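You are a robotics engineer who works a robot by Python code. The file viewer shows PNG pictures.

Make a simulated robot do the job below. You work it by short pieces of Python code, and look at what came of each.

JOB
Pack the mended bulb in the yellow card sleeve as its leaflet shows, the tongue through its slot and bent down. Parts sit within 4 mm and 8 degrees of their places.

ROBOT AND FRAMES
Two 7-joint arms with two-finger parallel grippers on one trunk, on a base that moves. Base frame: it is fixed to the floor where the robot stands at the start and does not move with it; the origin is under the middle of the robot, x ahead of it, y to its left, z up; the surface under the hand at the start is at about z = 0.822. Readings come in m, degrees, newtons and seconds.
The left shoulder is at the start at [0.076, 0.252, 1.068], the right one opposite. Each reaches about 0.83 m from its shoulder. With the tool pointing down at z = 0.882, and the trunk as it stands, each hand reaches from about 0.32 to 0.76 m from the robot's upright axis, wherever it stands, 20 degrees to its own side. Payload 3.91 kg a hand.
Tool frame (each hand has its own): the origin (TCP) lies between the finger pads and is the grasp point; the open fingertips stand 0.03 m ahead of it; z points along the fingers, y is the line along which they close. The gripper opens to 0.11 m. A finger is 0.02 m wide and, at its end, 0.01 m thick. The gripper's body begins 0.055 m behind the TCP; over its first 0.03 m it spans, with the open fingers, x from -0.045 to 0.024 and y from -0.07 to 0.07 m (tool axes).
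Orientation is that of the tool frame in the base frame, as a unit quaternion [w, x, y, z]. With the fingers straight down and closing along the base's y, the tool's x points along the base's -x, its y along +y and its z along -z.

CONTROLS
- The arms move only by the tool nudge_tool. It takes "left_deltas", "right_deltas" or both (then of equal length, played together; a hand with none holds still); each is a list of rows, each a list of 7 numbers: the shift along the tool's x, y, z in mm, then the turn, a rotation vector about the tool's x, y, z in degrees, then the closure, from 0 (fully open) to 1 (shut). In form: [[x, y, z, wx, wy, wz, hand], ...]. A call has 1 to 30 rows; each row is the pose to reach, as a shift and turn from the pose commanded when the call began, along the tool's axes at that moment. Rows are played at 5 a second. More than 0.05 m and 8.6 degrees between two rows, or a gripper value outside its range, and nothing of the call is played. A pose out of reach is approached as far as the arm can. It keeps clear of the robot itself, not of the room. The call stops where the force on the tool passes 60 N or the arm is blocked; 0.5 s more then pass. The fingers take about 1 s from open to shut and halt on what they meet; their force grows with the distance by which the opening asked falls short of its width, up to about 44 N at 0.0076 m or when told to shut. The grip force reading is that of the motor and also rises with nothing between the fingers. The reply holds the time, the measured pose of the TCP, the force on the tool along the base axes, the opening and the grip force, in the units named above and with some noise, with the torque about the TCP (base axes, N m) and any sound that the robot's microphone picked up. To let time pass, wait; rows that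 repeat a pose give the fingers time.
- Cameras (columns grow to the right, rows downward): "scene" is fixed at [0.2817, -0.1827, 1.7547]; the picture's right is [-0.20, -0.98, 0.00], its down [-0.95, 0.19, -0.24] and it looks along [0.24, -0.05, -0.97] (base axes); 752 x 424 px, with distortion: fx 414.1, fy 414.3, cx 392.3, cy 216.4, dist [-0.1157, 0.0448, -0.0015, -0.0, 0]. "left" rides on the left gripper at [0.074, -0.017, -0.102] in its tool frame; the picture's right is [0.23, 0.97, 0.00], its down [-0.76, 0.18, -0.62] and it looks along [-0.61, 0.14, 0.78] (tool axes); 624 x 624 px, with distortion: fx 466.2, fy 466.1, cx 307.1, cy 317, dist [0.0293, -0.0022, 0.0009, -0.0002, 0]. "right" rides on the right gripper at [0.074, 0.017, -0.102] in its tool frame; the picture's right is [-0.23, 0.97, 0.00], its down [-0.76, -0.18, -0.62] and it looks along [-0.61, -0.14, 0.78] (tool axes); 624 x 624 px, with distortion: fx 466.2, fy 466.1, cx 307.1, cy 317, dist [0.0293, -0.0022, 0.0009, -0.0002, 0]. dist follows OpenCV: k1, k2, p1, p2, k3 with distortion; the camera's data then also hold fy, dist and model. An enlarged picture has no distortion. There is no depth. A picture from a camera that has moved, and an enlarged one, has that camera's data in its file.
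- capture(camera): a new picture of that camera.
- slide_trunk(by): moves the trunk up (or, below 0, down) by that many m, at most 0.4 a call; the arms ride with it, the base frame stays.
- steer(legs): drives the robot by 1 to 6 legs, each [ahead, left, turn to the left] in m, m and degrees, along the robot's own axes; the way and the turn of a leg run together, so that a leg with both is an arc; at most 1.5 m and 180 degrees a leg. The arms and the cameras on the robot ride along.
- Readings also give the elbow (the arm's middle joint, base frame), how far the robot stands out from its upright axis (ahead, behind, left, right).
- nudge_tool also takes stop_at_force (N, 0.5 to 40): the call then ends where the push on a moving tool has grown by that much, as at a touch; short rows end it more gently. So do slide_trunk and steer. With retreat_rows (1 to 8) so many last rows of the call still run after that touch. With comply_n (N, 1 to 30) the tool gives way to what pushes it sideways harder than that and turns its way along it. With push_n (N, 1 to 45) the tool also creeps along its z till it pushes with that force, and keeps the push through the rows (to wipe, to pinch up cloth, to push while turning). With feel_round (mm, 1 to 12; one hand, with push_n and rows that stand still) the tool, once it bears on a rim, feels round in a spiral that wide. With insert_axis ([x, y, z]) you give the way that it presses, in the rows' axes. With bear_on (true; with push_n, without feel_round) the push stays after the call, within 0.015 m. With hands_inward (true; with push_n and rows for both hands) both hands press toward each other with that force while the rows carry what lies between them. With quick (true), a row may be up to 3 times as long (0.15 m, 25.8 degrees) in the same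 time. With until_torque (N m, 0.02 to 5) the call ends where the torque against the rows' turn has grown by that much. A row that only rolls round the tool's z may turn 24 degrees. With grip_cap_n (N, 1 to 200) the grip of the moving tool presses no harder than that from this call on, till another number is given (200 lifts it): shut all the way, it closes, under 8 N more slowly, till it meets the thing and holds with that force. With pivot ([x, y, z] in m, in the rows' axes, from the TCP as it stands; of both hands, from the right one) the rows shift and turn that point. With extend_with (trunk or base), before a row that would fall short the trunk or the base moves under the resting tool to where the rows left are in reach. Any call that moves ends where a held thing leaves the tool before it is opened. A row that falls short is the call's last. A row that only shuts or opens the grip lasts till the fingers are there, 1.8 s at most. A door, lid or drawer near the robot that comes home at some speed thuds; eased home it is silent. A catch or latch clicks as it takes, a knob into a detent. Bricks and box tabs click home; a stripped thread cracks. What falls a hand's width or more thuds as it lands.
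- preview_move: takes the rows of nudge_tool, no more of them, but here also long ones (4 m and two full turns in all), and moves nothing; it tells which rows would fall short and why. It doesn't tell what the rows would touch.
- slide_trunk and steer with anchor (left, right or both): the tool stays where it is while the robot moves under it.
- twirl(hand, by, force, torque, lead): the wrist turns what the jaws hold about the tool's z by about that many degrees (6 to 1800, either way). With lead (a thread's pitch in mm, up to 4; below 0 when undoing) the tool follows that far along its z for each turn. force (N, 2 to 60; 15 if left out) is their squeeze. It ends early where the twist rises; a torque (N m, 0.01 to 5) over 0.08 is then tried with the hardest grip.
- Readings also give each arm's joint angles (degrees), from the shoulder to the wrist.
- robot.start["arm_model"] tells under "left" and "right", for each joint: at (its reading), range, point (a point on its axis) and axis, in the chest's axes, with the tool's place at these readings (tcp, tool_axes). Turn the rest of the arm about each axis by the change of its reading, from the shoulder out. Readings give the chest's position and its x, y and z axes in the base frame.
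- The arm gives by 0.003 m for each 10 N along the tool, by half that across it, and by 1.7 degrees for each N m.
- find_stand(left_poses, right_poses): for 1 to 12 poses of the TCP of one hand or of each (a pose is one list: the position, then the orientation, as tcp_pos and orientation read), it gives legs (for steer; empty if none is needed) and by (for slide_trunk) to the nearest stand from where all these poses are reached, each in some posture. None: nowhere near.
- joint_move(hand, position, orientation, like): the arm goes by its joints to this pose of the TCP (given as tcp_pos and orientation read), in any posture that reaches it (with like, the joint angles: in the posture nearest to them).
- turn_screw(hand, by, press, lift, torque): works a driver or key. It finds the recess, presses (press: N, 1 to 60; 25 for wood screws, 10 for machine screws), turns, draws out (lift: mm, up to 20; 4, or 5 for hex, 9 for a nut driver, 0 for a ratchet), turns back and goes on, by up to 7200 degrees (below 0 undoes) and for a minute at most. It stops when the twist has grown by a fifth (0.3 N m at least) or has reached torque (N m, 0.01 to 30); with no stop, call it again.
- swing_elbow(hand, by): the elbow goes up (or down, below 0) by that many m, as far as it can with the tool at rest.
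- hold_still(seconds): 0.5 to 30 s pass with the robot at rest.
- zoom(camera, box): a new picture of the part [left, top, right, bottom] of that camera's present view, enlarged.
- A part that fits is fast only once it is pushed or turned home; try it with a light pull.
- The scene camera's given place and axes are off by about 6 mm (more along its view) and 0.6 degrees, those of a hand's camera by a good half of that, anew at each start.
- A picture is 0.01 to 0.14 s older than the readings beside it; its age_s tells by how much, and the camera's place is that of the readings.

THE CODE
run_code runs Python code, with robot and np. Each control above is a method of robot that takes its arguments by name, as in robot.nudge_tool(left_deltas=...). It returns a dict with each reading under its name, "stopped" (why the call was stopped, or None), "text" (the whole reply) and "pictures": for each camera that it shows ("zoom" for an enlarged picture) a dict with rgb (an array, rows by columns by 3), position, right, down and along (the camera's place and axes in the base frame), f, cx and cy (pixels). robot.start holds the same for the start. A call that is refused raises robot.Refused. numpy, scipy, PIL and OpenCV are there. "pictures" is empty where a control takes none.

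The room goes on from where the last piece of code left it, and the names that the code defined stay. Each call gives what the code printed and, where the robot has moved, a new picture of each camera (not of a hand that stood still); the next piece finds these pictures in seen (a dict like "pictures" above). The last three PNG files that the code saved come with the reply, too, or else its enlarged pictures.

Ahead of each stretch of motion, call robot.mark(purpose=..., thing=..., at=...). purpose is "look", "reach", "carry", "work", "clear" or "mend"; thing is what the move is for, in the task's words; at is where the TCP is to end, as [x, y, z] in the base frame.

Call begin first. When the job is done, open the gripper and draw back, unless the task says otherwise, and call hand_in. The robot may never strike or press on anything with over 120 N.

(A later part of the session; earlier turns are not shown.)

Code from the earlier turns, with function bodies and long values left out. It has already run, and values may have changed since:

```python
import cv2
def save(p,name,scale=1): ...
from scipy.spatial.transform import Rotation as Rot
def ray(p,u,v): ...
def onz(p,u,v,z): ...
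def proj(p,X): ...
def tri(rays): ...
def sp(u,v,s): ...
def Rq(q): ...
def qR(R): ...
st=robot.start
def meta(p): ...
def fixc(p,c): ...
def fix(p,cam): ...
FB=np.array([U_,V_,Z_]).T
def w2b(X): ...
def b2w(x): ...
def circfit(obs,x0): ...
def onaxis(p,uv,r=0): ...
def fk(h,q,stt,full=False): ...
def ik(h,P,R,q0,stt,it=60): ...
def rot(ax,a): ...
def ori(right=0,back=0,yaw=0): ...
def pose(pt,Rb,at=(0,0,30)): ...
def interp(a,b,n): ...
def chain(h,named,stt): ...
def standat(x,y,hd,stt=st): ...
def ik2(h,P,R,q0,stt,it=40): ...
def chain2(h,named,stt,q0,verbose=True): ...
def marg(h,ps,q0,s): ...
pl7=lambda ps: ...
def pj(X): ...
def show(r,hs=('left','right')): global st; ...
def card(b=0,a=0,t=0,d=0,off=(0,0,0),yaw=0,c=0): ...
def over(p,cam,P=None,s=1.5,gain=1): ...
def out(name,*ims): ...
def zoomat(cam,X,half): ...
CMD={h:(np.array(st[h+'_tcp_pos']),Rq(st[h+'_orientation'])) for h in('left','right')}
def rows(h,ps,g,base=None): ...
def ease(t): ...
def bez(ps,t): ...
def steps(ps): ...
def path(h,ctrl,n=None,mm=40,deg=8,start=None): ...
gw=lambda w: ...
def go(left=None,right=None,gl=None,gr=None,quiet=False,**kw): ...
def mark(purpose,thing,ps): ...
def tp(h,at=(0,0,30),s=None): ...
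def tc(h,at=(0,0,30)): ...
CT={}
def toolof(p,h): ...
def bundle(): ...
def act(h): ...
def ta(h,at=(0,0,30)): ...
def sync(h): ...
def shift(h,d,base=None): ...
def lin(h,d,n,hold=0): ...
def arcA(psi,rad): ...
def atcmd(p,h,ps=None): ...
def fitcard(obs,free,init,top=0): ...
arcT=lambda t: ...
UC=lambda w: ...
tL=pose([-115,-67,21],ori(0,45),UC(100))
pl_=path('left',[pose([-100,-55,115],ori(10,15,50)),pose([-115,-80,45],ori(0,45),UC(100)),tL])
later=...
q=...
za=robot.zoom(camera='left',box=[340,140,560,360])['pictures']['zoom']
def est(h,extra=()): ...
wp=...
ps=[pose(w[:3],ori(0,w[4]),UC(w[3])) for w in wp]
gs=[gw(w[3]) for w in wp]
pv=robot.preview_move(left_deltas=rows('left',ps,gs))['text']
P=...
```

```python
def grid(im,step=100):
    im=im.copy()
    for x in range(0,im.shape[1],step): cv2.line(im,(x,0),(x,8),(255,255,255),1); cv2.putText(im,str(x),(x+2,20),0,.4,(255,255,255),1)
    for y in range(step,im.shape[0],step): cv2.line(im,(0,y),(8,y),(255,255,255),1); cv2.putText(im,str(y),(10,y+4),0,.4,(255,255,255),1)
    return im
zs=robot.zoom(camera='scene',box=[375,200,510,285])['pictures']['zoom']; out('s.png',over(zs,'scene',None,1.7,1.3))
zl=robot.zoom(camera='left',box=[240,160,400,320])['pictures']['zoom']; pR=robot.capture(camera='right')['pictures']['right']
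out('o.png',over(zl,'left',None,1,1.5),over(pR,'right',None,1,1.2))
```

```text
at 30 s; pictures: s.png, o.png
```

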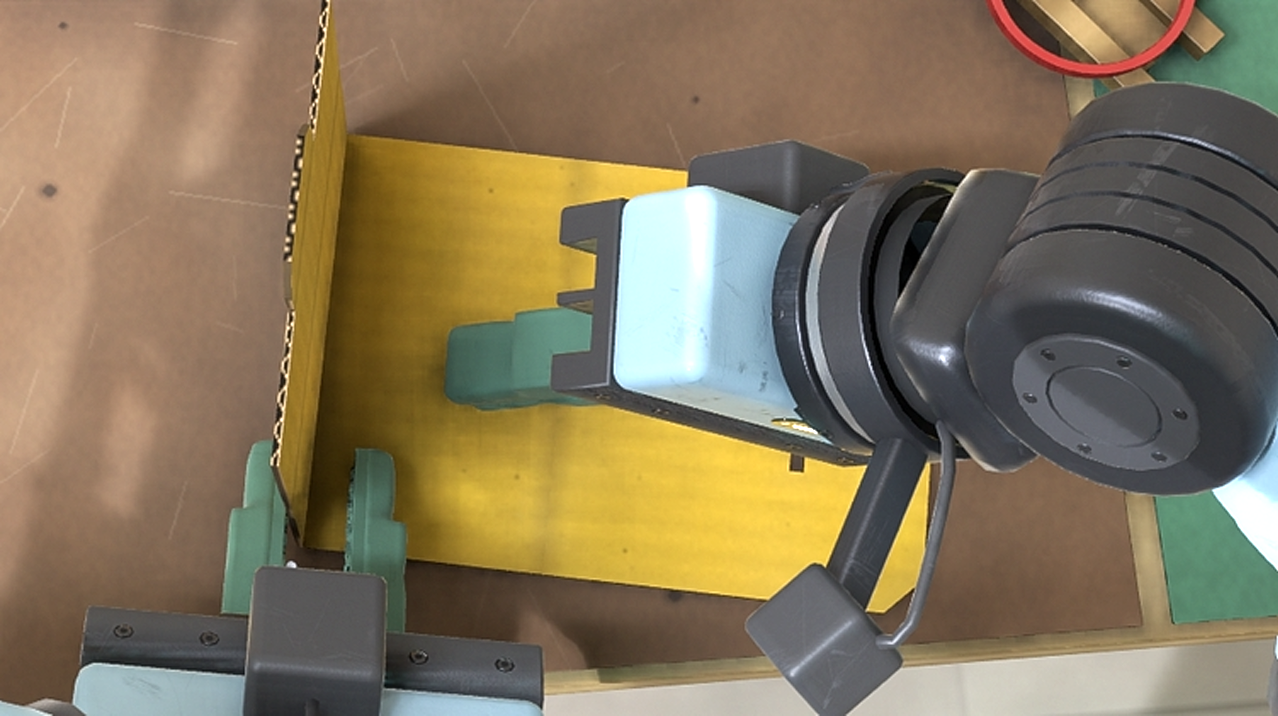

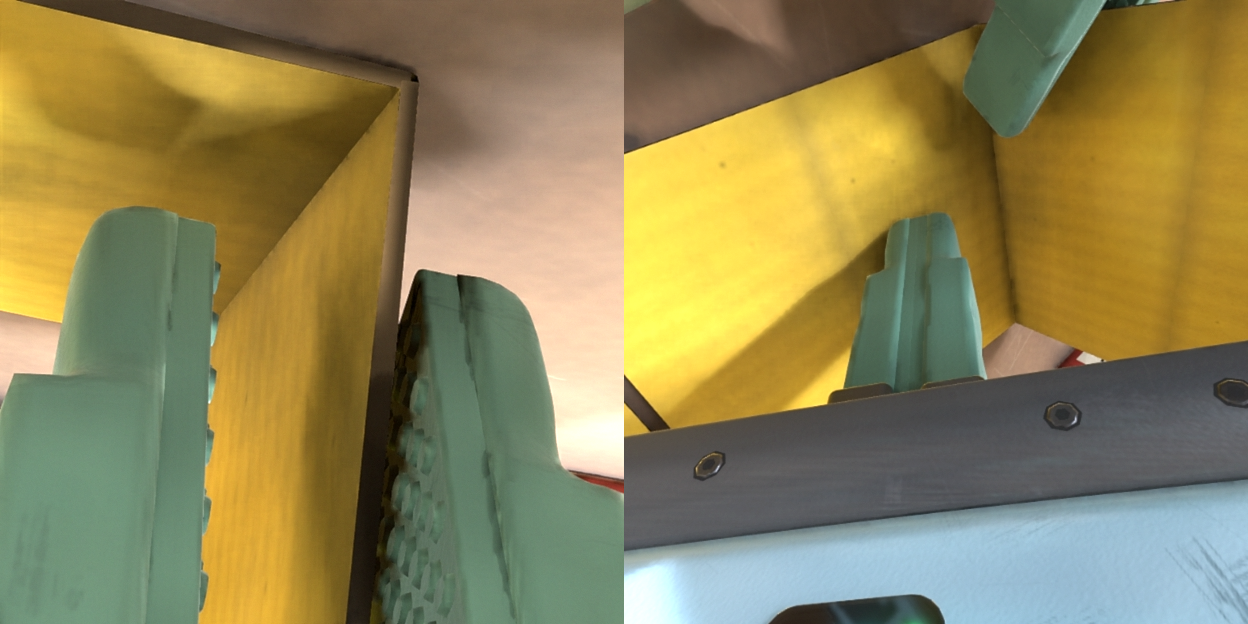

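```python
fs=fix(zs,'scene')
for k,uv in {'c2f':(348,135),'c2n':(306,546),'Dn1':(881,613),'slot_nl':(790,471),'slot_nr':(803,472),'faredge':(685,172)}.items(): print(k,np.round(w2b(onz(fs,*sp(*uv,1.7),.8226)),1))
fr=fix(pR,'right')
for k,uv in {'c2f':(1016-624,322),'c2n':(978-624,26),'near':(2,153)}.items(): print('R',k,np.round(w2b(onz(fr,*uv,.8226)),1))
def onv(p,uv,v):
    o,d=ray(p,*uv); o=w2b(o); d=d@FB; return o+d*(v-o[1])/d[1]
fl=fix(atcmd(zl,'left'),'left')
for uv in [(407,80),(361,620),(70,-8)]: print('L',onv(fl,uv,-55.5))
print(tc('left')); est('left'); est('right')
```

```text
c2f [ 3.6 60.8  0.6]
c2n [  1.  -54.5   0.6]
Dn1 [156.5 -59.2   0.6]
slot_nl [130.4 -22.9   0.6]
slot_nr [133.9 -22.9   0.6]
faredge [97.7 58.2  0.6]
R c2f [ 2.9 60.7  0.6]
R c2n [  1.  -54.2   0.6]
R near [102.7 -57.4   0.6]
L [  1.6202 -55.5      2.7101]
L [ -1.8645 -55.5     44.0186]
L [ 27.7906 -55.5      1.9082]
[  4.5    -36.4906  20.2915]
left readings-cmd [array([-0.9, -1.6, -1. ]), array([-2.4, -0.5, -1.2])] [array([0.56, 0.05, 0.06]), array([ 0.47,  0.03, -0.04])]
right readings-cmd [array([1.1, 1.6, 8.3]), array([-0.1,  1.1,  8.4])] [array([0.25, 0.61, 0.05]), array([ 0.37,  0.6 , -0.06])]
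at 30 s; pictures: none, as the robot has not moved
```

```python
BULB=b2w([55.3,159.4,0])
gp=b2w([1.9,-35.5,21.5])
O_=b2w([2.2,3.1,0]); FB=FB@rot('z',-1.25)
tL=pose(w2b(gp),ori(0,48)); print(w2b(gp))
mark('reach','side wall of the sleeve',tL)
r=go(left=[bez([CMD['left'],tL],.6),tL,tL],gl=[gw(11),gw(6),1])
zl=robot.zoom(camera='left',box=[240,160,400,320])['pictures']['zoom']; pR=robot.capture(camera='right')['pictures']['right']
out('o.png',over(atcmd(zl,'left'),'left',card(90,90,90),1,1.5),over(pR,'right',card(90,90,90),1,1.2)); est('left')
```

```text
[  0.5421 -38.5974  21.5   ]
left tip [ -0.9 -39.1  21.3] z [-0.     0.744 -0.669] y [-1.     0.001  0.001] F [-2.5 -0.8  1.5] M [ 0.04  0.04 -0.03] w 0.0011 44.1 q [ 143.    3. -123.  118. -134.   73.  -55.]
right tip [40.5 -5.5  5.9] z [-0.651 -0.01  -0.759] y [-0.759 -0.021  0.651] F [ 1.1  1.7 13.9] M [ 0.04  0.16 -0.02] w 0.0 33.9 q [ 98.  40. -70. 100.  93. -62.  57.]
["left joints allow a turn about the tool's z of: [70.0, -270.0]"]
left readings-cmd [array([-1.4, -0.5, -0.2]), array([-0.9, -0.5,  0.2])] [array([ 0.03,  0.06, -0.05]), array([ 0.2 ,  0.15, -0.02])]
at 31 s; pictures: scene, left, o.png
```

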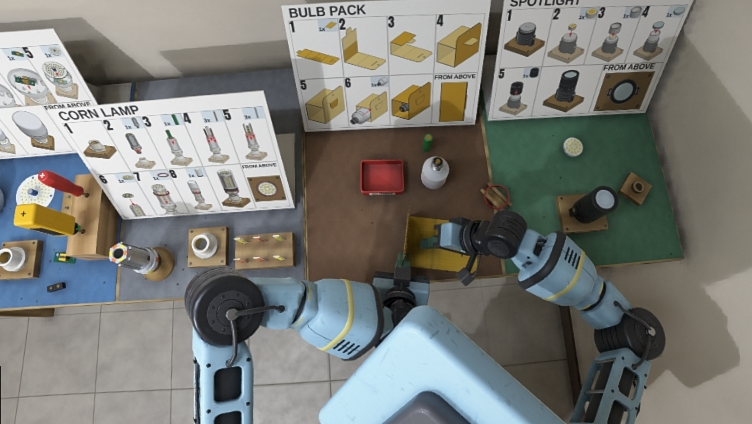

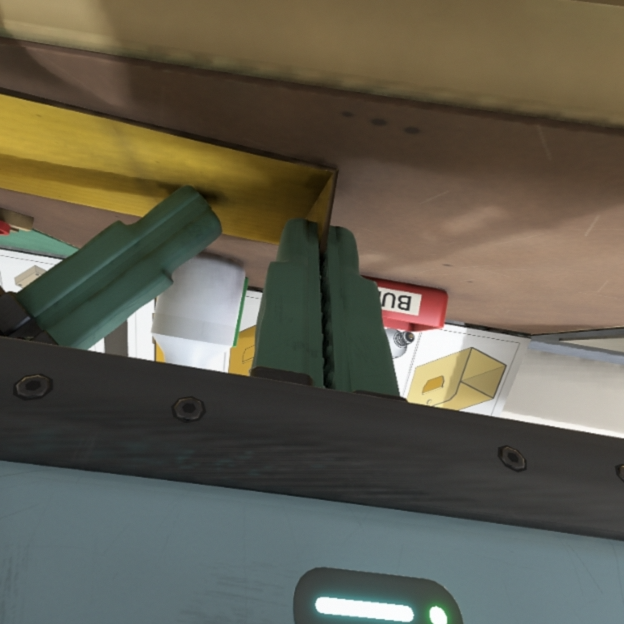

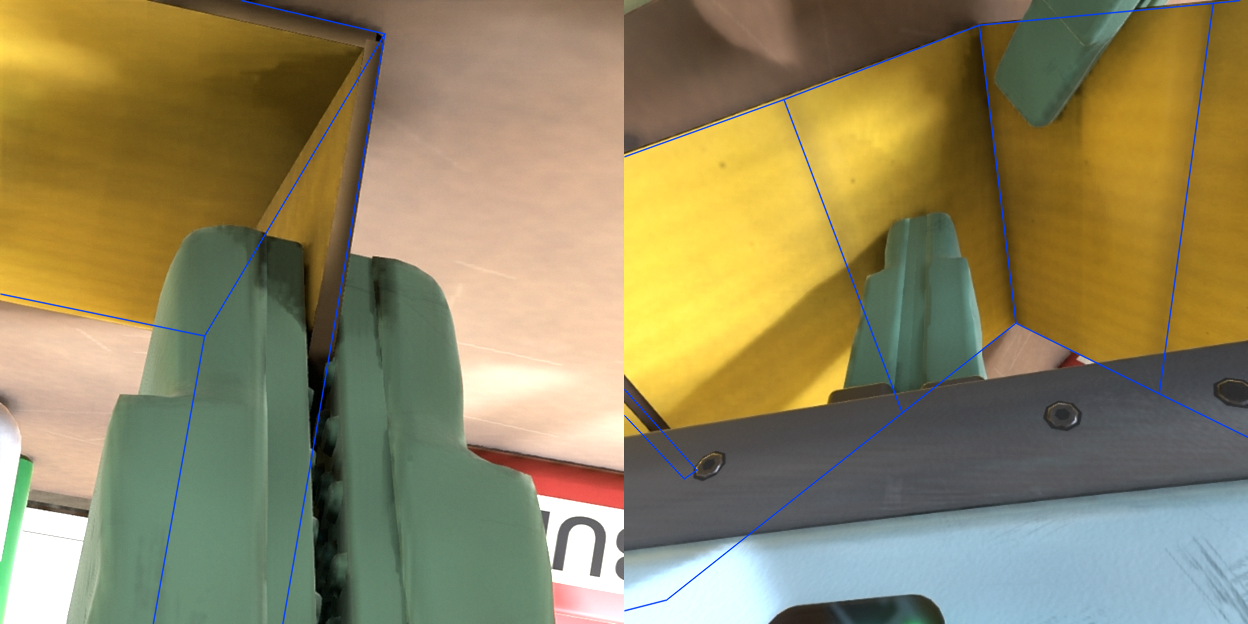

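```python
LG=np.array([.54,-38.6,21.5]); C2=np.array([.54,0,1.2])
def Lpose(beta=0,du=0,dz=0,dv=0): return pose(C2+[du,dv,dz]+rot('v',beta)@(LG-C2),ori(beta,48))
n=15
pr_=path('right',[pose([70,5,60],ori(40)),pose([175,35,125],ori(25)),pose([95,33,165],ori(10)),pose([52,33,112],ori(0))],n=n)
bs=[0,0,0,1,4,9,15,21,27,32,35.5,37,37,37,37]
pl_=[Lpose(b,0,-.3*b/37) for b in bs]
for p,b in zip(pr_,bs):
    t=w2b(p[0]+p[1]@[0,0,.03]); P=card(90+b,90+b,90+b)
    pts_=[w2b(p[0]+p[1]@np.array(x)/1000) for x in[(0,10,30),(0,-10,30),(0,17,8),(0,17,-55),(0,62,-55),(0,-62,-55)]]
    def dist(X,E):
        X=X[[0,2]];E=E[[0,2]]; s=np.clip(X@E/(E@E),0,1); return np.linalg.norm(X-s*E)
    print(b,np.round(t),np.round(P['Af']),'finger',np.round([dist(x,P['Af' if t[1]>31 else 'tipf']) for x in pts_[:4]]),'body',np.round([dist(x,P['tipf']) for x in pts_[4:]]))
print(steps([CMD['right']]+pr_)); print(robot.preview_move(left_deltas=rows('left',pl_,1),right_deltas=rows('right',pr_,1))['text'])
```

```text
0 [44. -6.  5.] [ -0.  58. 131.] finger [36. 52. 45. 85.] body [ 51. 146.]
0 [51. -3. 17.] [ -0.  58. 131.] finger [44. 59. 52. 92.] body [ 58. 153.]
0 [62.  1. 32.] [ -0.  58. 131.] finger [ 54.  70.  63. 102.] body [ 67. 164.]
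1 [76.  6. 49.] [  2.  58. 131.] finger [ 67.  83.  74. 111.] body [ 74. 175.]
4 [90. 11. 67.] [  9.  58. 131.] finger [ 76.  93.  81. 113.] body [ 76. 181.]
9 [102.  17.  85.] [ 20.  58. 129.] finger [ 78.  97.  80. 106.] body [ 75. 176.]
15 [110.  22. 102.] [ 34.  58. 126.] finger [70. 90. 68. 98.] body [ 74. 163.]
21 [113.  26. 116.] [ 47.  58. 122.] finger [54. 74. 49. 91.] body [ 77. 148.]
27 [110.  29. 126.] [ 59.  58. 117.] finger [31. 51. 31. 86.] body [ 86. 132.]
32 [102.  31. 133.] [ 69.  58. 111.] finger [ 33.  46.  51. 114.] body [ 98. 119.]
35.5 [ 90.  32. 134.] [ 76.  58. 107.] finger [ 29.  35.  52. 114.] body [110. 108.]
37 [ 78.  33. 131.] [ 78.  58. 105.] finger [ 29.  27.  52. 113.] body [118.  99.]
37 [ 66.  33. 125.] [ 78.  58. 105.] finger [ 30.  20.  51. 109.] body [122.  89.]
37 [ 58.  33. 118.] [ 78.  58. 105.] finger [ 33.  17.  52. 105.] body [125.  80.]
37 [ 52.  33. 112.] [ 78.  58. 105.] finger [ 33.  17.  52. 102.] body [126.  73.]
(np.float64(23.53038284116883), np.float64(4.499202931117969))
every row is in reach
at 31 s; pictures: scene
```

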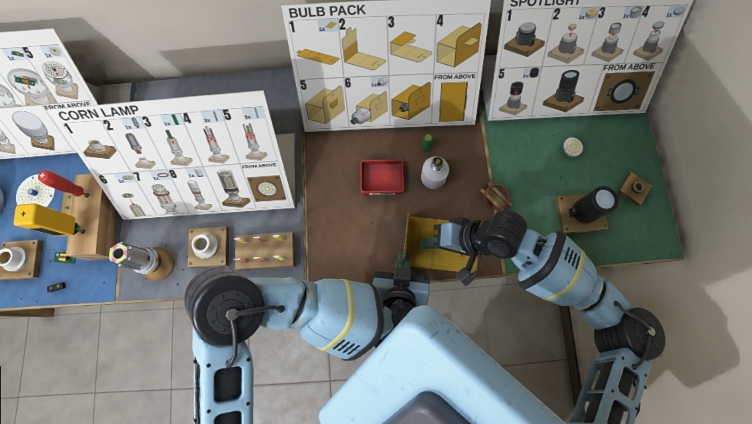

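```python
pr_=path('right',[pose([70,10,60],ori(40)),pose([175,48,125],ori(25)),pose([85,42,175],ori(10)),pose([56,40,102],ori(0))],n=14)
bs=[0,0,0,1,4,9,15,22,28,33,36,37,37,37]
for b,u,z in[(36,57,92),(31,58,87),(24,57,82),(16,54,75),(8,50,67),(3,47,58),(0,45,50),(0,43.5,44),(0,43,41)]:
    bs.append(b); pr_.append(pose([u,40,z],ori(0)))
pl_=[Lpose(b,0,-.3) for b in bs]
pv=robot.preview_move(left_deltas=rows('left',pl_,1),right_deltas=rows('right',pr_,1))['text']; print(pv)
if pv.startswith('every'):
    mark('work','fold the lid of the sleeve over',pr_[-1])
    r=go(left=pl_,right=pr_,gl=1,gr=1)
    P=card(90,217,217)
    out('o.png',over(robot.capture(camera='left')['pictures']['left'],'left',P,1,1.2),over(robot.capture(camera='right')['pictures']['right'],'right',P,1))
```

```text
every row is in reach
left tip [ -0.8 -37.6  21.8] z [-0.004  0.746 -0.666] y [-1.     0.002  0.009] F [ 1.5 -0.8 -0.5] M [ 0.05 -0.02 -0.13] w 0.001 44.1 q [ 130.    9. -111.  118. -140.   84.  -68.]
right tip [42.9 40.4 42.9] z [-0.006  0.001 -1.   ] y [-1.    -0.002  0.006] F [0.5 0.7 1.5] M [-0.01  0.05  0.02] w 0.0 34.1 q [119.  17. -83.  77.  86. -95.  66.]
["left joints allow a turn about the tool's z of: [130.0, -270.0]", "right joints allow a turn about the tool's z of: [100.0, -230.0]"]
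at 36 s; pictures: scene, right, o.png
```

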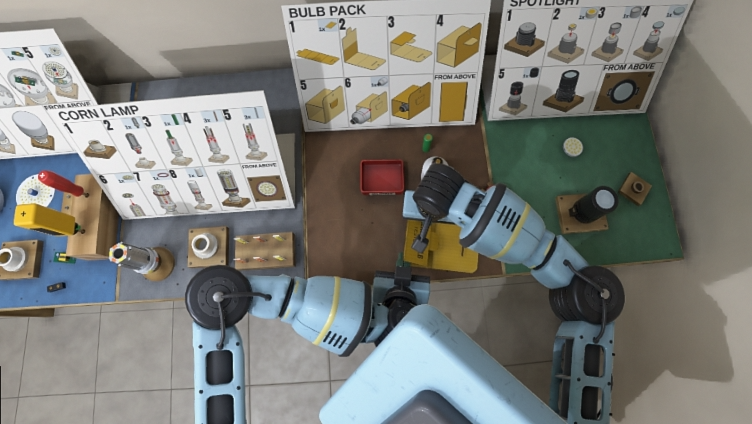

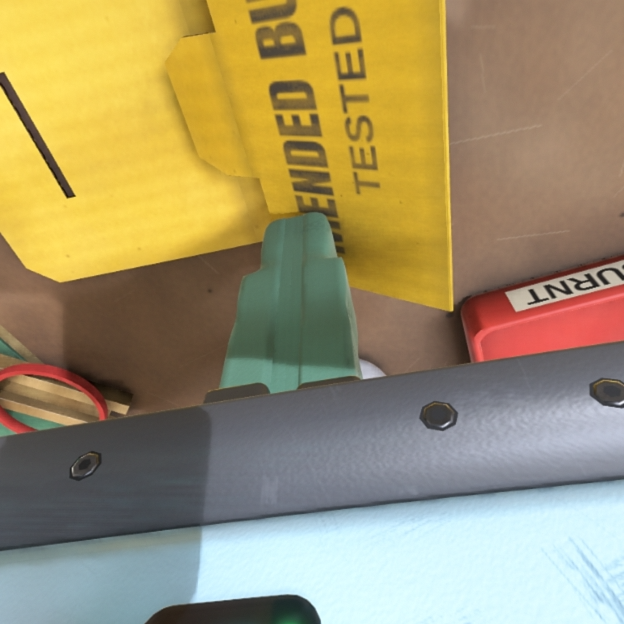

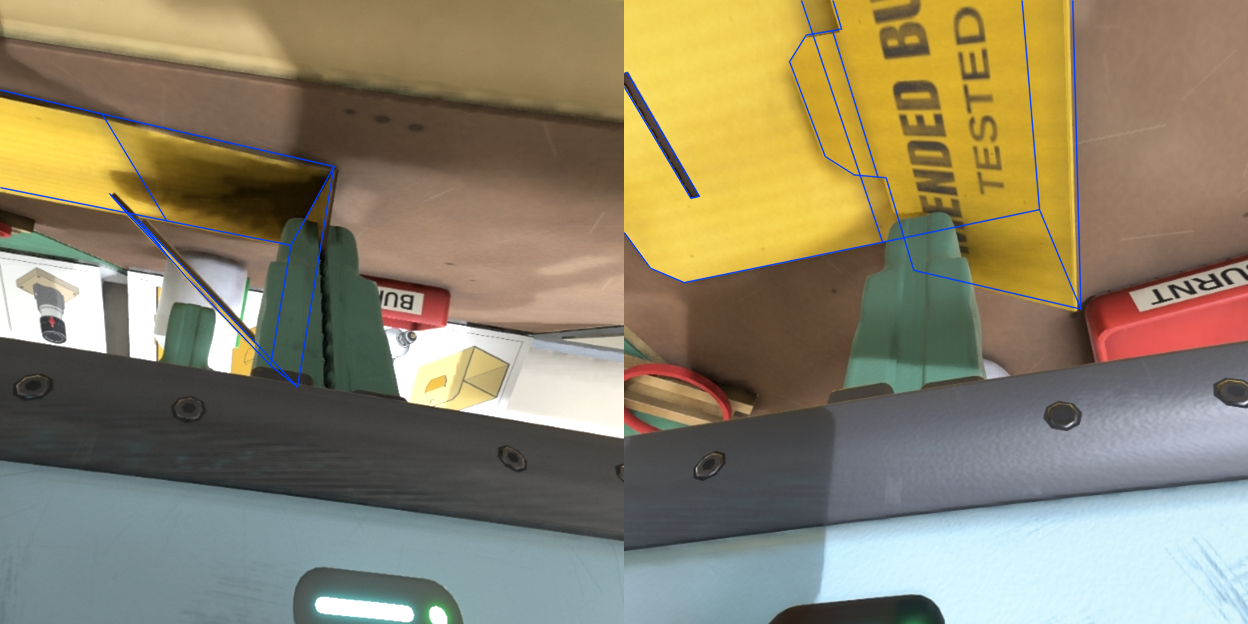

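```python
tR=pose([66,34,98],ori(8))
mark('clear','lid of the sleeve',tR)
r=go(right=path('right',[pose([45,40,80],ori(0)),tR],n=5))
P=card(90,180,180); pR=robot.capture(camera='right')['pictures']['right']
out('o.png',over(robot.capture(camera='left')['pictures']['left'],'left',P,1,1.2),over(pR,'right',P,1))
```

```text
left tip [ -0.8 -37.7  21.6] z [ 0.003  0.746 -0.666] y [-1.     0.003 -0.002] F [0.  0.5 2.9] M [ 0.03 -0.04  0.  ] w 0.001 44.2 q [ 130.   10. -111.  118. -140.   83.  -67.]
right tip [66.1 34.  98.5] z [-0.139 -0.002 -0.99 ] y [-0.99  -0.001  0.139] F [-0.3  0.3 -0.3] M [ 0.01 -0.02  0.02] w 0.0 34.3 q [122.  25. -78.  84.  92. -95.  66.]
["right joints allow a turn about the tool's z of: [100.0, -230.0]"]
at 38 s; pictures: scene, right, o.png
```

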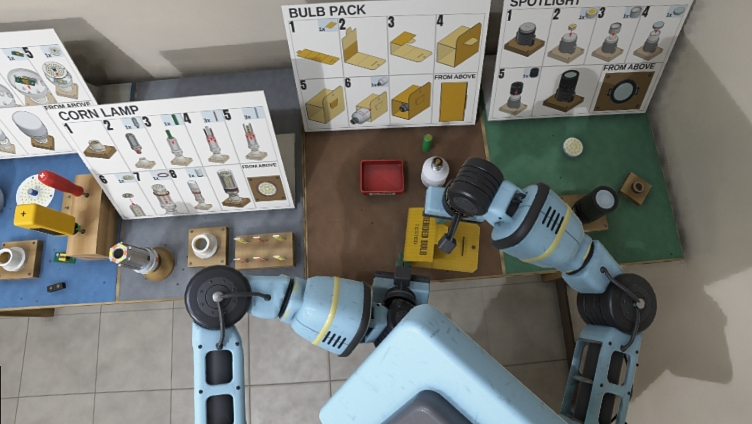

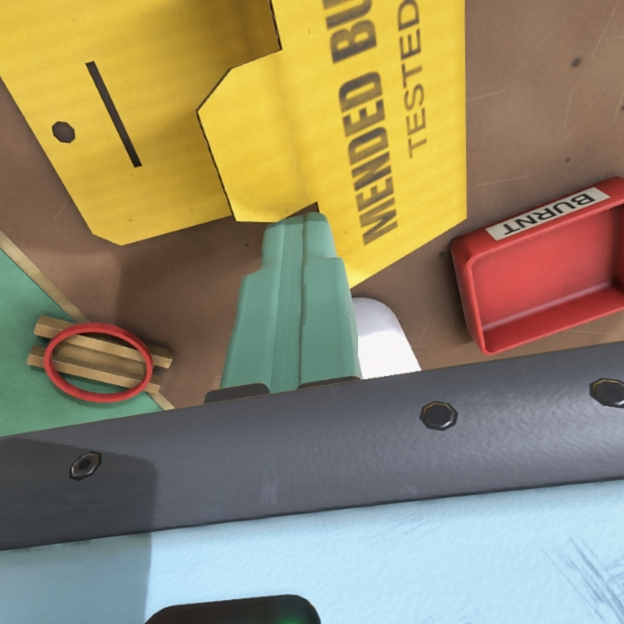

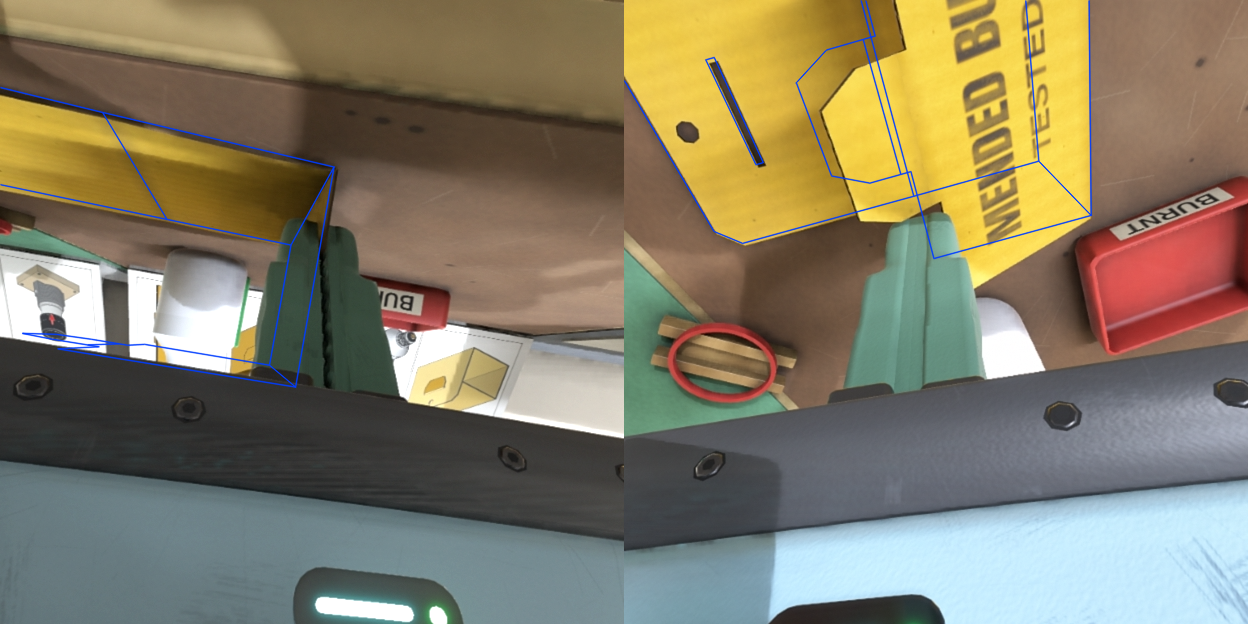

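```python
fr=fix(pR,'right')
obs=[(fr,'tipn',(197,111)),(fr,'tipf',(236,221)),(fr,'tn',(230,69)),(fr,'rootn',(281,50)),(fr,'rootf',(317,203)),(fr,'c1f',(466,218)),(fr,'sun',(85,63)),(fr,'slf',(142,165)),(fr,'D1f',(121,245))]
P=fitcard(obs,['b','a','t','u','v'],{'b':90,'a':155,'t':155}); print(P['Af'],P['tipf'])
zr=robot.zoom(camera='right',box=[220,150,400,330])['pictures']['zoom']
zs=robot.zoom(camera='scene',box=[375,190,510,275])['pictures']['zoom']
out('o.png',over(zr,'right',None,1),over(zs,'scene',P,1))
```

```text
{'b': 90.74, 'a': 154.11, 't': 153.26, 'u': -0.78, 'v': 1.56} res mm [-0.3  0.2 -0.   0.5  0.  -0.1  0.1 -0.3 -0.  -0.3  0.2  0.2  0.1  0.1 -0.  -0.  -0.   0. ]
[58.0942 59.1595 94.5092] [ 82.2319  16.5595 106.6069]
at 38 s; pictures: o.png
```

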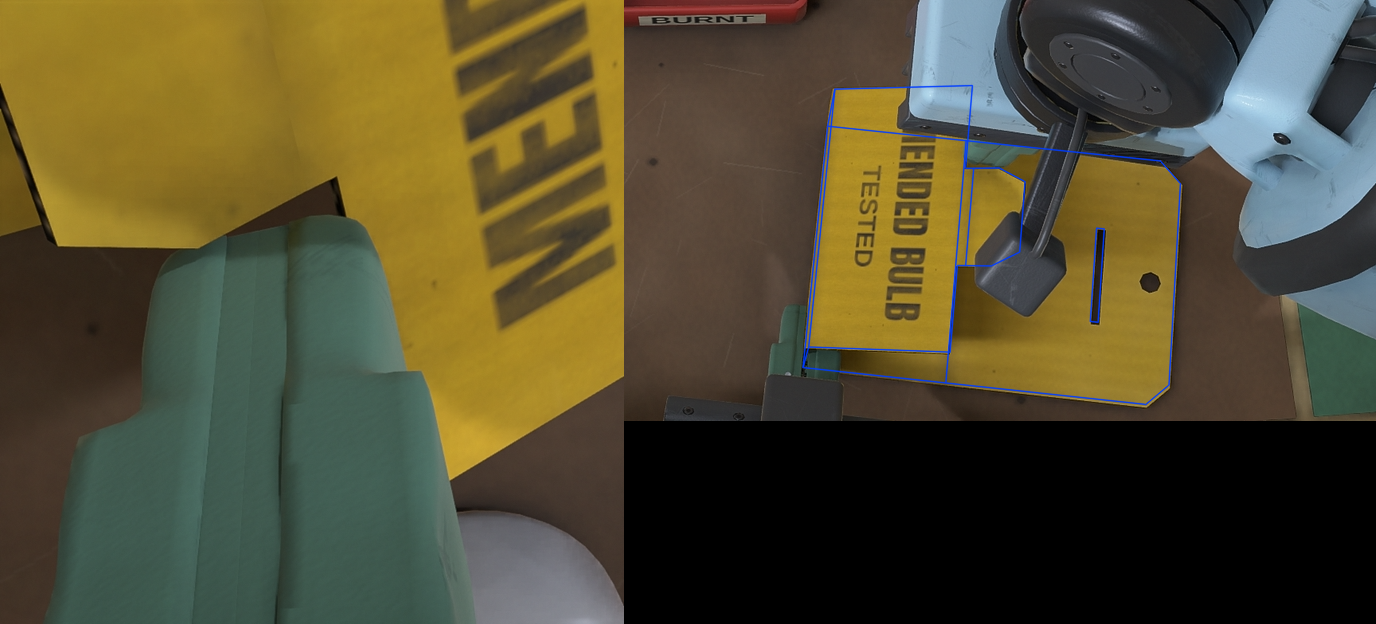

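```python
OP=lambda w:(0,-w/2,30)
tR=pose([186,1.5,27],ori(45),OP(30))
pr_=path('right',[pose([135,42,108],ori(18)),pose([178,5,70],ori(42)),tR],n=10)
tl=[0,0,0,.05,.18,.38,.6,.8,.94,1]
pl_=[Lpose(-32*t,0,18*t) for t in tl]; gs=[1,1,1,1,1]+[gw(30)]*5
pv=robot.preview_move(left_deltas=rows('left',pl_,1),right_deltas=rows('right',pr_,gs))['text']; print(pv)
if pv.startswith('every'):
    mark('reach','slot panel of the sleeve',pose([156,1.5,12],ori(45),OP(30)))
    r=go(left=pl_,right=pr_,gl=1,gr=gs)
    P=card(58,121,121,3,c=3,off=(0,1,18)); pR=robot.capture(camera='right')['pictures']['right']; pL=robot.capture(camera='left')['pictures']['left']
    out('o.png',over(pL,'left',P,1,1.2),over(pR,'right',P,1))
```

```text
every row is in reach
left tip [ -9.5 -38.   35.9] z [ 0.351  0.743 -0.569] y [-0.851 -0.    -0.525] F [-0.6  0.5 -0.5] M [0.03 0.04 0.05] w 0.001 44.2 q [ 120.   28. -105.  127. -158.   65.  -53.]
right tip [174.2   2.2  40.6] z [-0.707 -0.006 -0.708] y [-0.708  0.004  0.707] F [0.  0.3 0.3] M [ 0.04 -0.03 -0.03] w 0.0299 0.0 q [ 95.  59. -62. 101. 110. -65.  40.]
["left joints allow a turn about the tool's z of: [160.0, -270.0]", "right joints allow a turn about the tool's z of: [140.0, -210.0]"]
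at 40 s; pictures: scene, right, left, o.png
```

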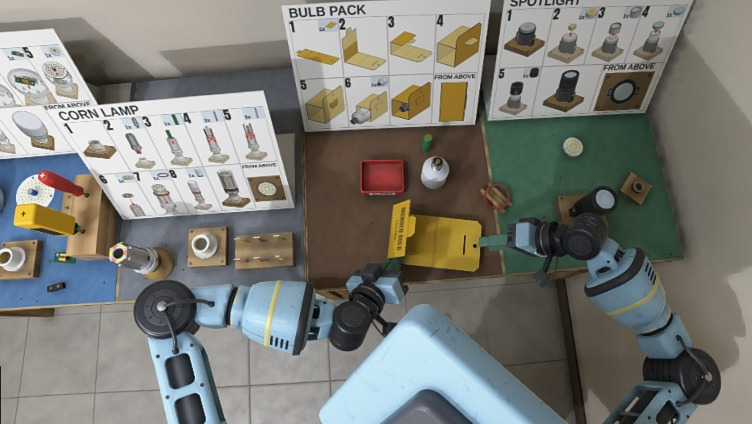

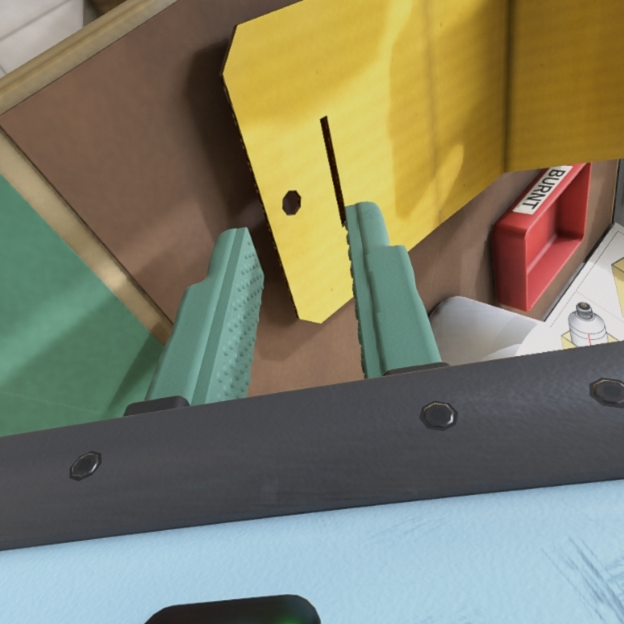

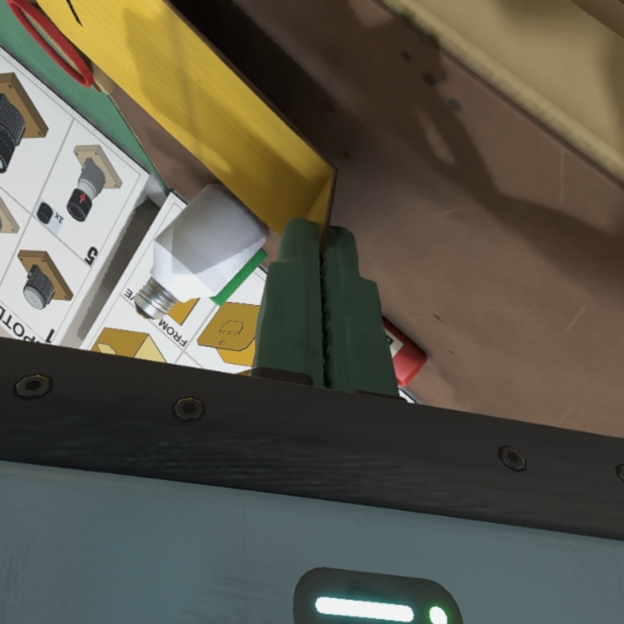

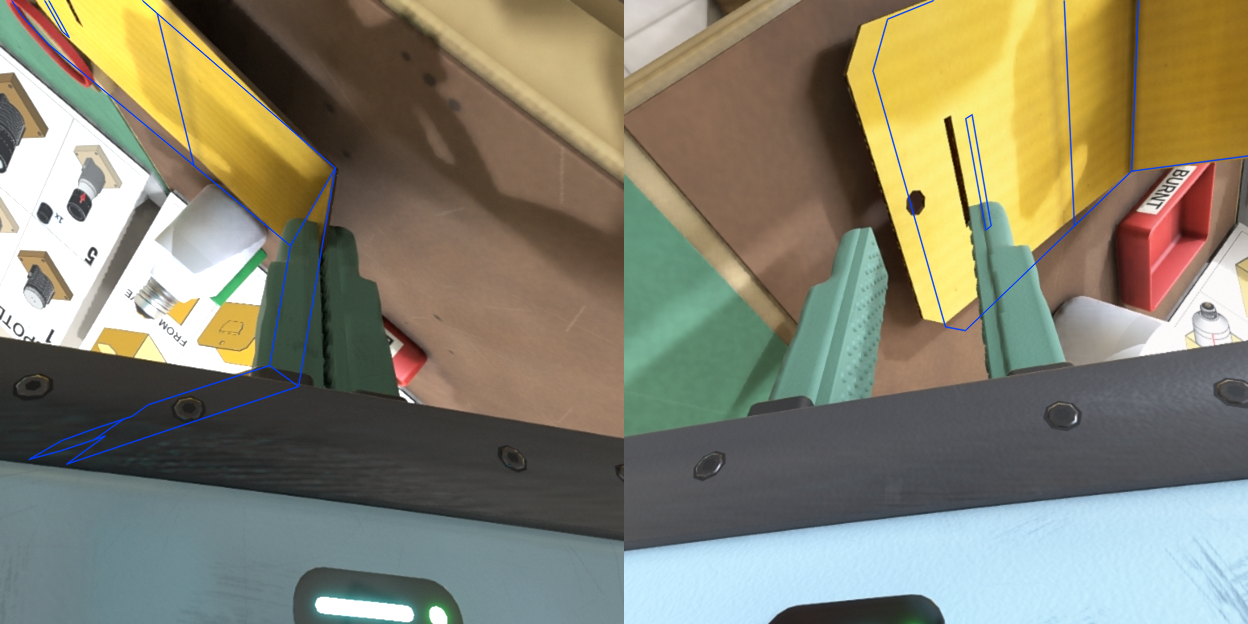

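```python
fr=fix(pR,'right'); fl=fix(pL,'left')
obs=[(fr,'D1n',(236,26)),(fr,'D2n',(222,74)),(fr,'D2f',(298,319)),(fr,'D1f',(320,323)),(fr,'sun',(320,119)),(fr,'sln',(327,116)),(fr,'hole',(292,202)),(fr,'c2f',(507,171)),(fl,'c2n',(335,171)),(fl,'slf',(81,24))]
P=fitcard(obs,['c','d','u','v','z','yaw'],{'b':58,'a':121,'t':121,'z':18}); print(P['D2n'],P['D2f'],P['hole']); est('left');est('right')
```

```text
{'c': 0.76, 'd': -2.97, 'u': 0.59, 'v': 1.49, 'z': 18.38, 'yaw': -0.03} res mm [ 0.3 -0.3 -0.3 -0.   0.3 -0.3  0.3 -0.   0.6  0.1  0.6 -0.2 -0.1  0.2  0.1  0.7 -0.9 -1.1  0.8 -0.6]
[168.0291 -46.1954  14.7272] [168.0753  49.0046  14.7272] [155.9684   1.4105  15.3539]
left readings-cmd [array([ 0.8,  0.6, -0.4]), array([-1.2,  0.2,  0.1])] [array([0.01, 0.31, 0.03]), array([-0.05,  0.29,  0.1 ])]
right readings-cmd [array([-1.2,  0.9,  3. ]), array([-1.4,  1.2,  1.7])] [array([-0.41, -0.04,  0.05]), array([-0.41, -0.11, -0.06])]
at 40 s; pictures: none, as the robot has not moved
```

```python
ROFF=np.array([-1.2,.9,2.0])  # actual - commanded, right hand
def Dend(d,z=0): return np.array([66.1+101.8*np.cos(np.radians(d)),1.4,z+.75+101.8*np.sin(np.radians(d))])
e45=np.array([.7071,0,.7071]); n45=np.array([-.7071,0,.7071])
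pr_=[pose(np.array(x)-ROFF,ori(45),OP(30)) for x in[(180,1.8,23),(170,1.4,15),(161,1.4,12.5)]]; pl_=[Lpose(-32,0,z) for z in(22,27,30)]; ws=[30]*3
for b,z,d,w in zip([-32,-28,-21,-13,-6,0,4,5,5,5],[30,27,20,12,6,2,0,0,0,0],[-3,3,8,13,18,25,32,39,43,45],[30,30,30,30,26,22,18,14,10,10]):
    pl_.append(Lpose(b,0,z)); pr_.append(pose(Dend(d,z)-13*e45-.75*n45-ROFF,ori(45),OP(w))); ws.append(w)
gs=[gw(w) for w in ws]
pv=robot.preview_move(left_deltas=rows('left',pl_,1),right_deltas=rows('right',pr_,gs))['text']; print(pv)
if pv.startswith('every'):
    mark('work','fold up the slot panel of the sleeve',pr_[-1])
    r=go(left=pl_,right=pr_,gl=1,gr=gs)
    P=card(95,158,158,45,off=(0,1.4,0)); pR=robot.capture(camera='right')['pictures']['right']; pL=robot.capture(camera='left')['pictures']['left']
    out('o.png',over(pL,'left',P,1,1.2),over(pR,'right',P,1))
```

```text
every row is in reach
left tip [  2.3 -38.3  21.7] z [-0.058  0.745 -0.664] y [-0.996  0.     0.088] F [-0.6  0.8 -0.3] M [-0.02 -0.03  0.  ] w 0.001 43.8 q [ 131.    6. -112.  116. -137.   86.  -69.]
right tip [127.9   0.4  64.3] z [-0.707 -0.003 -0.707] y [-0.707  0.001  0.707] F [ 0.9 -0.2 -0.2] M [-0.02 -0.02 -0.02] w 0.0094 0.5 q [ 99.  54. -64. 103. 107. -65.  48.]
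["left joints allow a turn about the tool's z of: [120.0, -270.0]", "right joints allow a turn about the tool's z of: [130.0, -220.0]"]
at 43 s; pictures: scene, right, left, o.png
```

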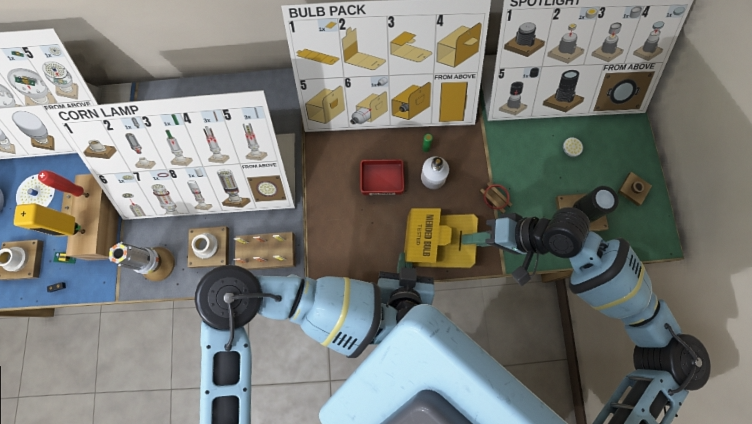

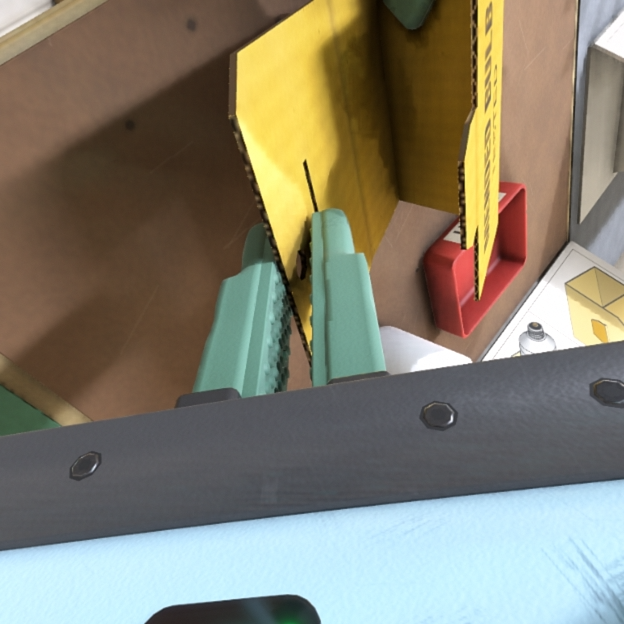

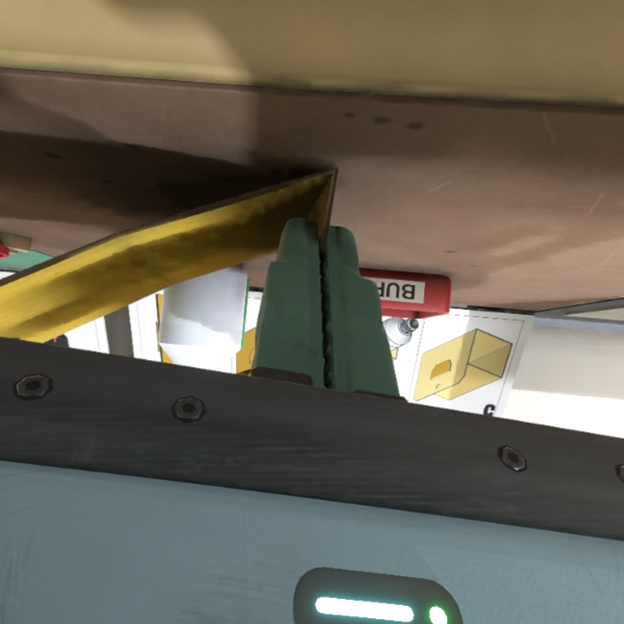

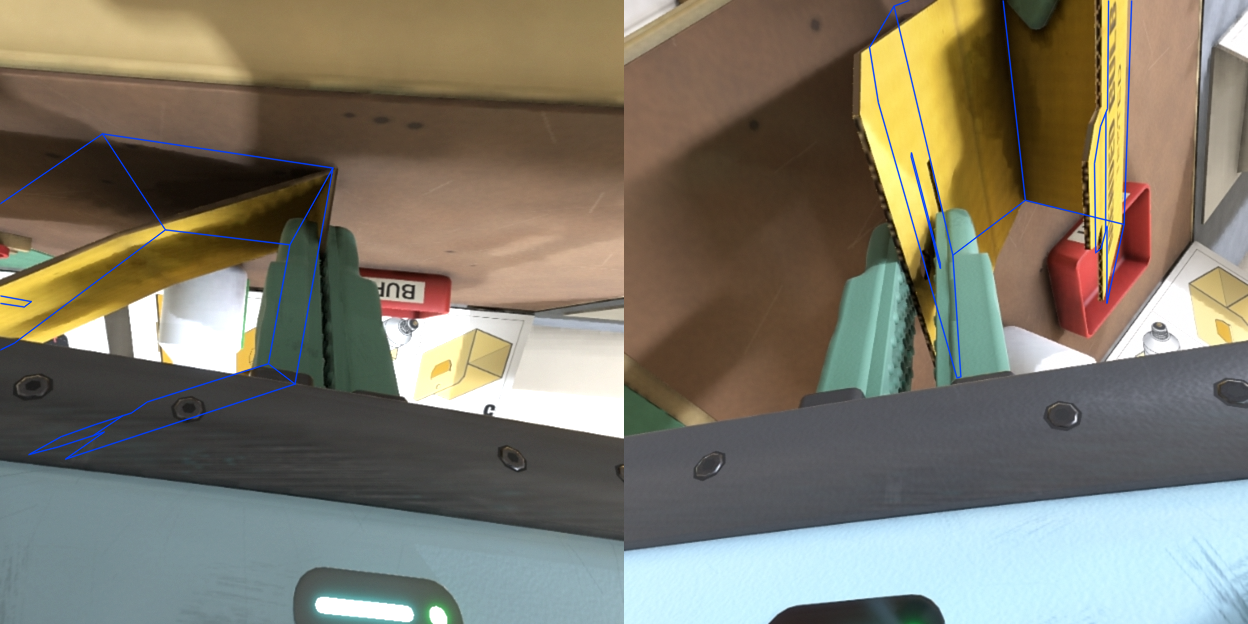

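```python
fr=fix(pR,'right'); fl=fix(pL,'left')
zr=robot.zoom(camera='right',box=[200,30,520,350])['pictures']['zoom']
zs=robot.zoom(camera='scene',box=[385,195,510,275])['pictures']['zoom']
obs=[(fr,'D1n',(233,54)),(fr,'D2n',(231,118)),(fr,'sun',(302,161)),(fr,'c2f',(399,200)),(fr,'Af',(478,299)),(fr,'tipn',(461,163)),(fr,'tipf',(463,249)),(fl,'c2n',(335,171)),(fl,'c3n',(113,236))]
P=fitcard(obs,['c','d','a','t','u','v','z'],{'b':95,'a':160,'t':160,'c':20,'d':33}); print(P['D2n'],P['tipn'],P['c3n']); est('left');est('right')
out('o.png',over(zr,'right',P,1.5));out('s.png',over(zs,'scene',P,1.5))
```

```text
{'c': 25.24, 'd': 28.81, 'a': 159.81, 't': 159.4, 'u': 0.02, 'v': 0.55, 'z': 0.27} res mm [ 0.  -0.1 -0.1 -0.3  0.1  1.1  1.3 -0.9 -0.1  0.9 -0.1 -0.7  0.   0.3 -0.7 -1.2  0.3 -0.1]
[148.7331 -47.0489  78.1349] [ 91.5565 -14.4489  98.0962] [ 59.5346 -57.0489  29.075 ]
left readings-cmd [array([-0. ,  0.3,  0.2]), array([-1.5, -0.9,  0.8])] [array([ 0.17,  0.02, -0.03]), array([ 0.21, -0.05, -0.01])]
right readings-cmd [array([ 0.8,  0. , -0.3]), array([ 0.5,  0.2, -1.5])] [array([-0.16,  0.  ,  0.07]), array([-0.21, -0.02, -0.02])]
at 43 s; pictures: o.png, s.png
```

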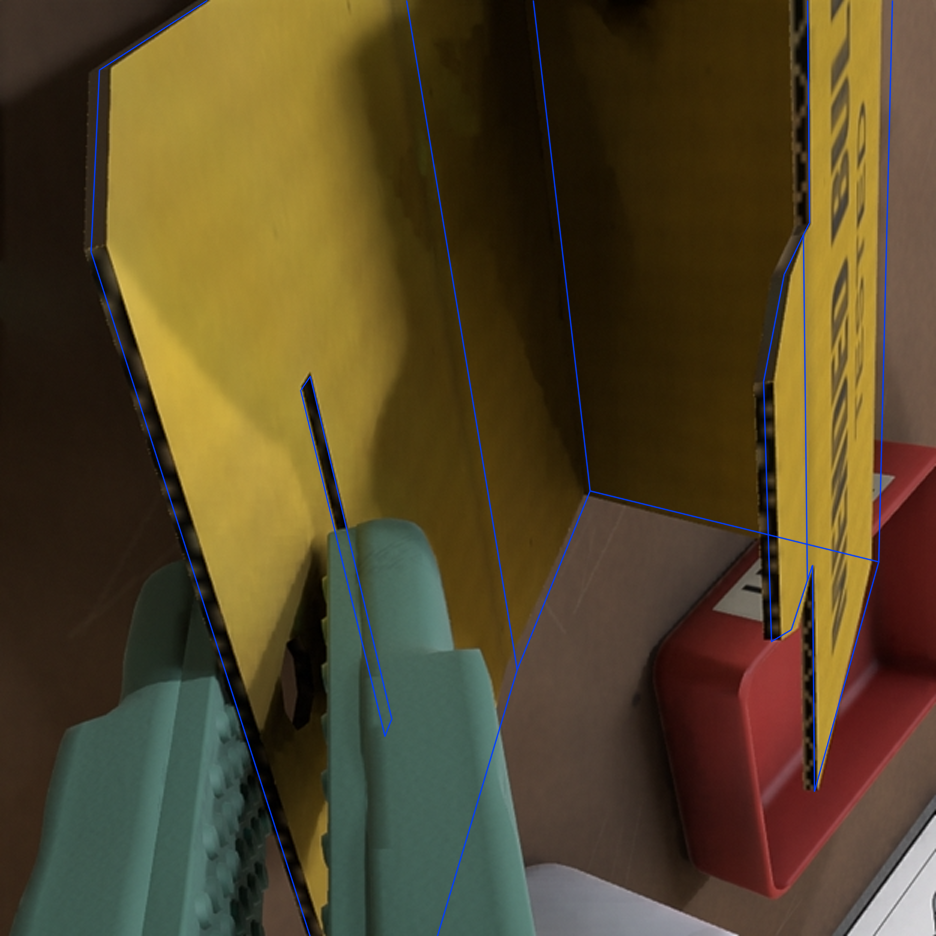

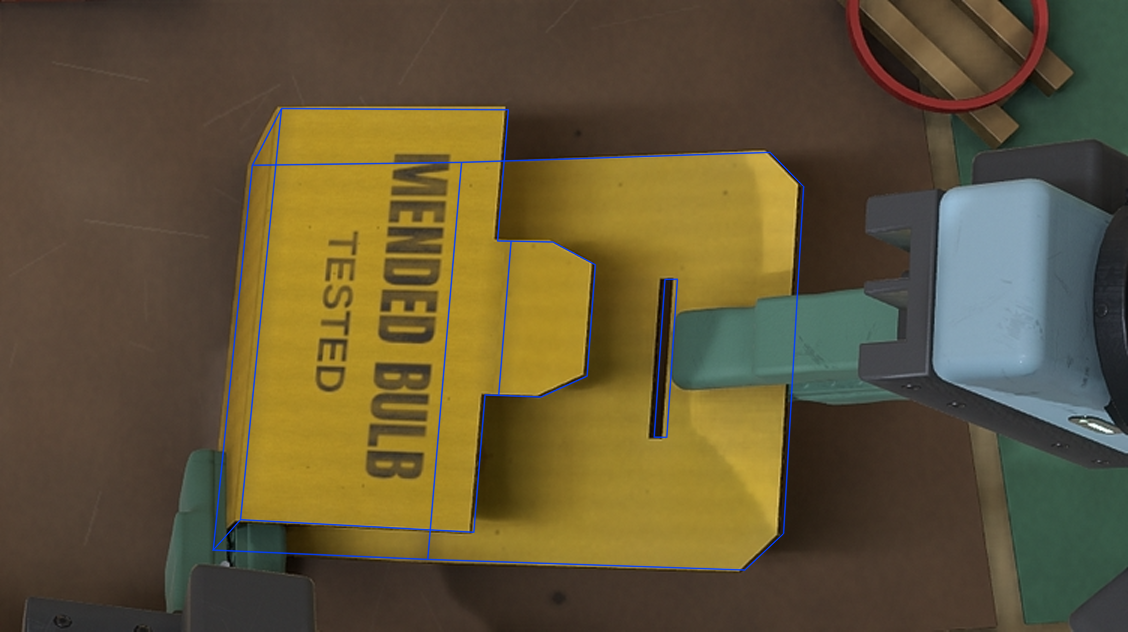

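```python
ed=lambda d:np.array([np.cos(np.radians(d)),0,np.sin(np.radians(d))]); nd=lambda d:np.array([-np.sin(np.radians(d)),0,np.cos(np.radians(d))])
VC=0.6
def Rpose(d,rho,c=0,n=0,du=0,dz=0): return pose(np.array([du,VC,.9+dz])+65.8*ed(c)+rho*ed(d)+n*nd(d),ori(90-d))
def betafor(d,rho,g,L=91.3):
    T=65.8*ed(0)+rho*ed(d)+(g+.75)*nd(d); s=np.linalg.norm(T); A=np.degrees(np.arccos((65.6**2+s*s-L*L)/(2*65.6*s))); b=90-np.degrees(np.arctan2(T[2],T[0]))-A
    return b,180-np.degrees(np.arccos((65.6**2+L*L-s*s)/(2*65.6*L)))
for d,rho in[(36,75),(45,80),(55,81),(70,81),(70,66),(80,66),(90,66)]: print(d,rho,np.round(betafor(d,rho,2.5),1))
tR=Rpose(30.5,82,c=22)
pr_=path('right',[tR],n=4)
mark('reach','slot panel of the sleeve',tR)
r=go(right=pr_+[tR],gr=[gw(10)]*4+[1],grip_cap_n=10)
cs=[21,17,11,5,1,0,0]; ds=[30.7,31.5,33,34.5,35.7,36,36]; bs=[5.5,8,13,19,25,29,30.5]
pr_=[Rpose(d,82,c) for d,c in zip(ds,cs)]; pl_=[Lpose(b) for b in bs]
pv=robot.preview_move(left_deltas=rows('left',pl_,1),right_deltas=rows('right',pr_,1))['text']; print(pv)
pR=robot.capture(camera='right')['pictures']['right']; zr=robot.zoom(camera='right',box=[200,30,520,350])['pictures']['zoom']
out('o.png',over(zr,'right',card(95,160,160,30.5,c=22,off=(0,VC,.15)),1.5))
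```

```text
36 75 [31. 65.]
45 80 [26. 64.]
55 81 [16.3 70.4]
70 81 [-0.1 82.8]
70 66 [-5.2 96.6]
80 66 [-15.2 103.8]
90 66 [-25.7 111.4]
left tip [  2.6 -38.3  21.8] z [-0.058  0.745 -0.664] y [-0.996  0.     0.088] F [-0.   0.1  0. ] M [-0.   -0.09 -0.02] w 0.001 44.3 q [ 131.    6. -112.  116. -137.   86.  -69.]
right tip [131.5   1.1  69.7] z [-0.863 -0.001 -0.506] y [-0.506  0.     0.863] F [-0.5  0.3  0.4] M [-0.01  0.02 -0.02] w 0.0018 9.2 q [ 89.  56. -57. 101. 119. -57.  34.]
["right joints allow a turn about the tool's z of: [160.0, -210.0]"]
every row is in reach
at 45 s; pictures: scene, right, o.png
```

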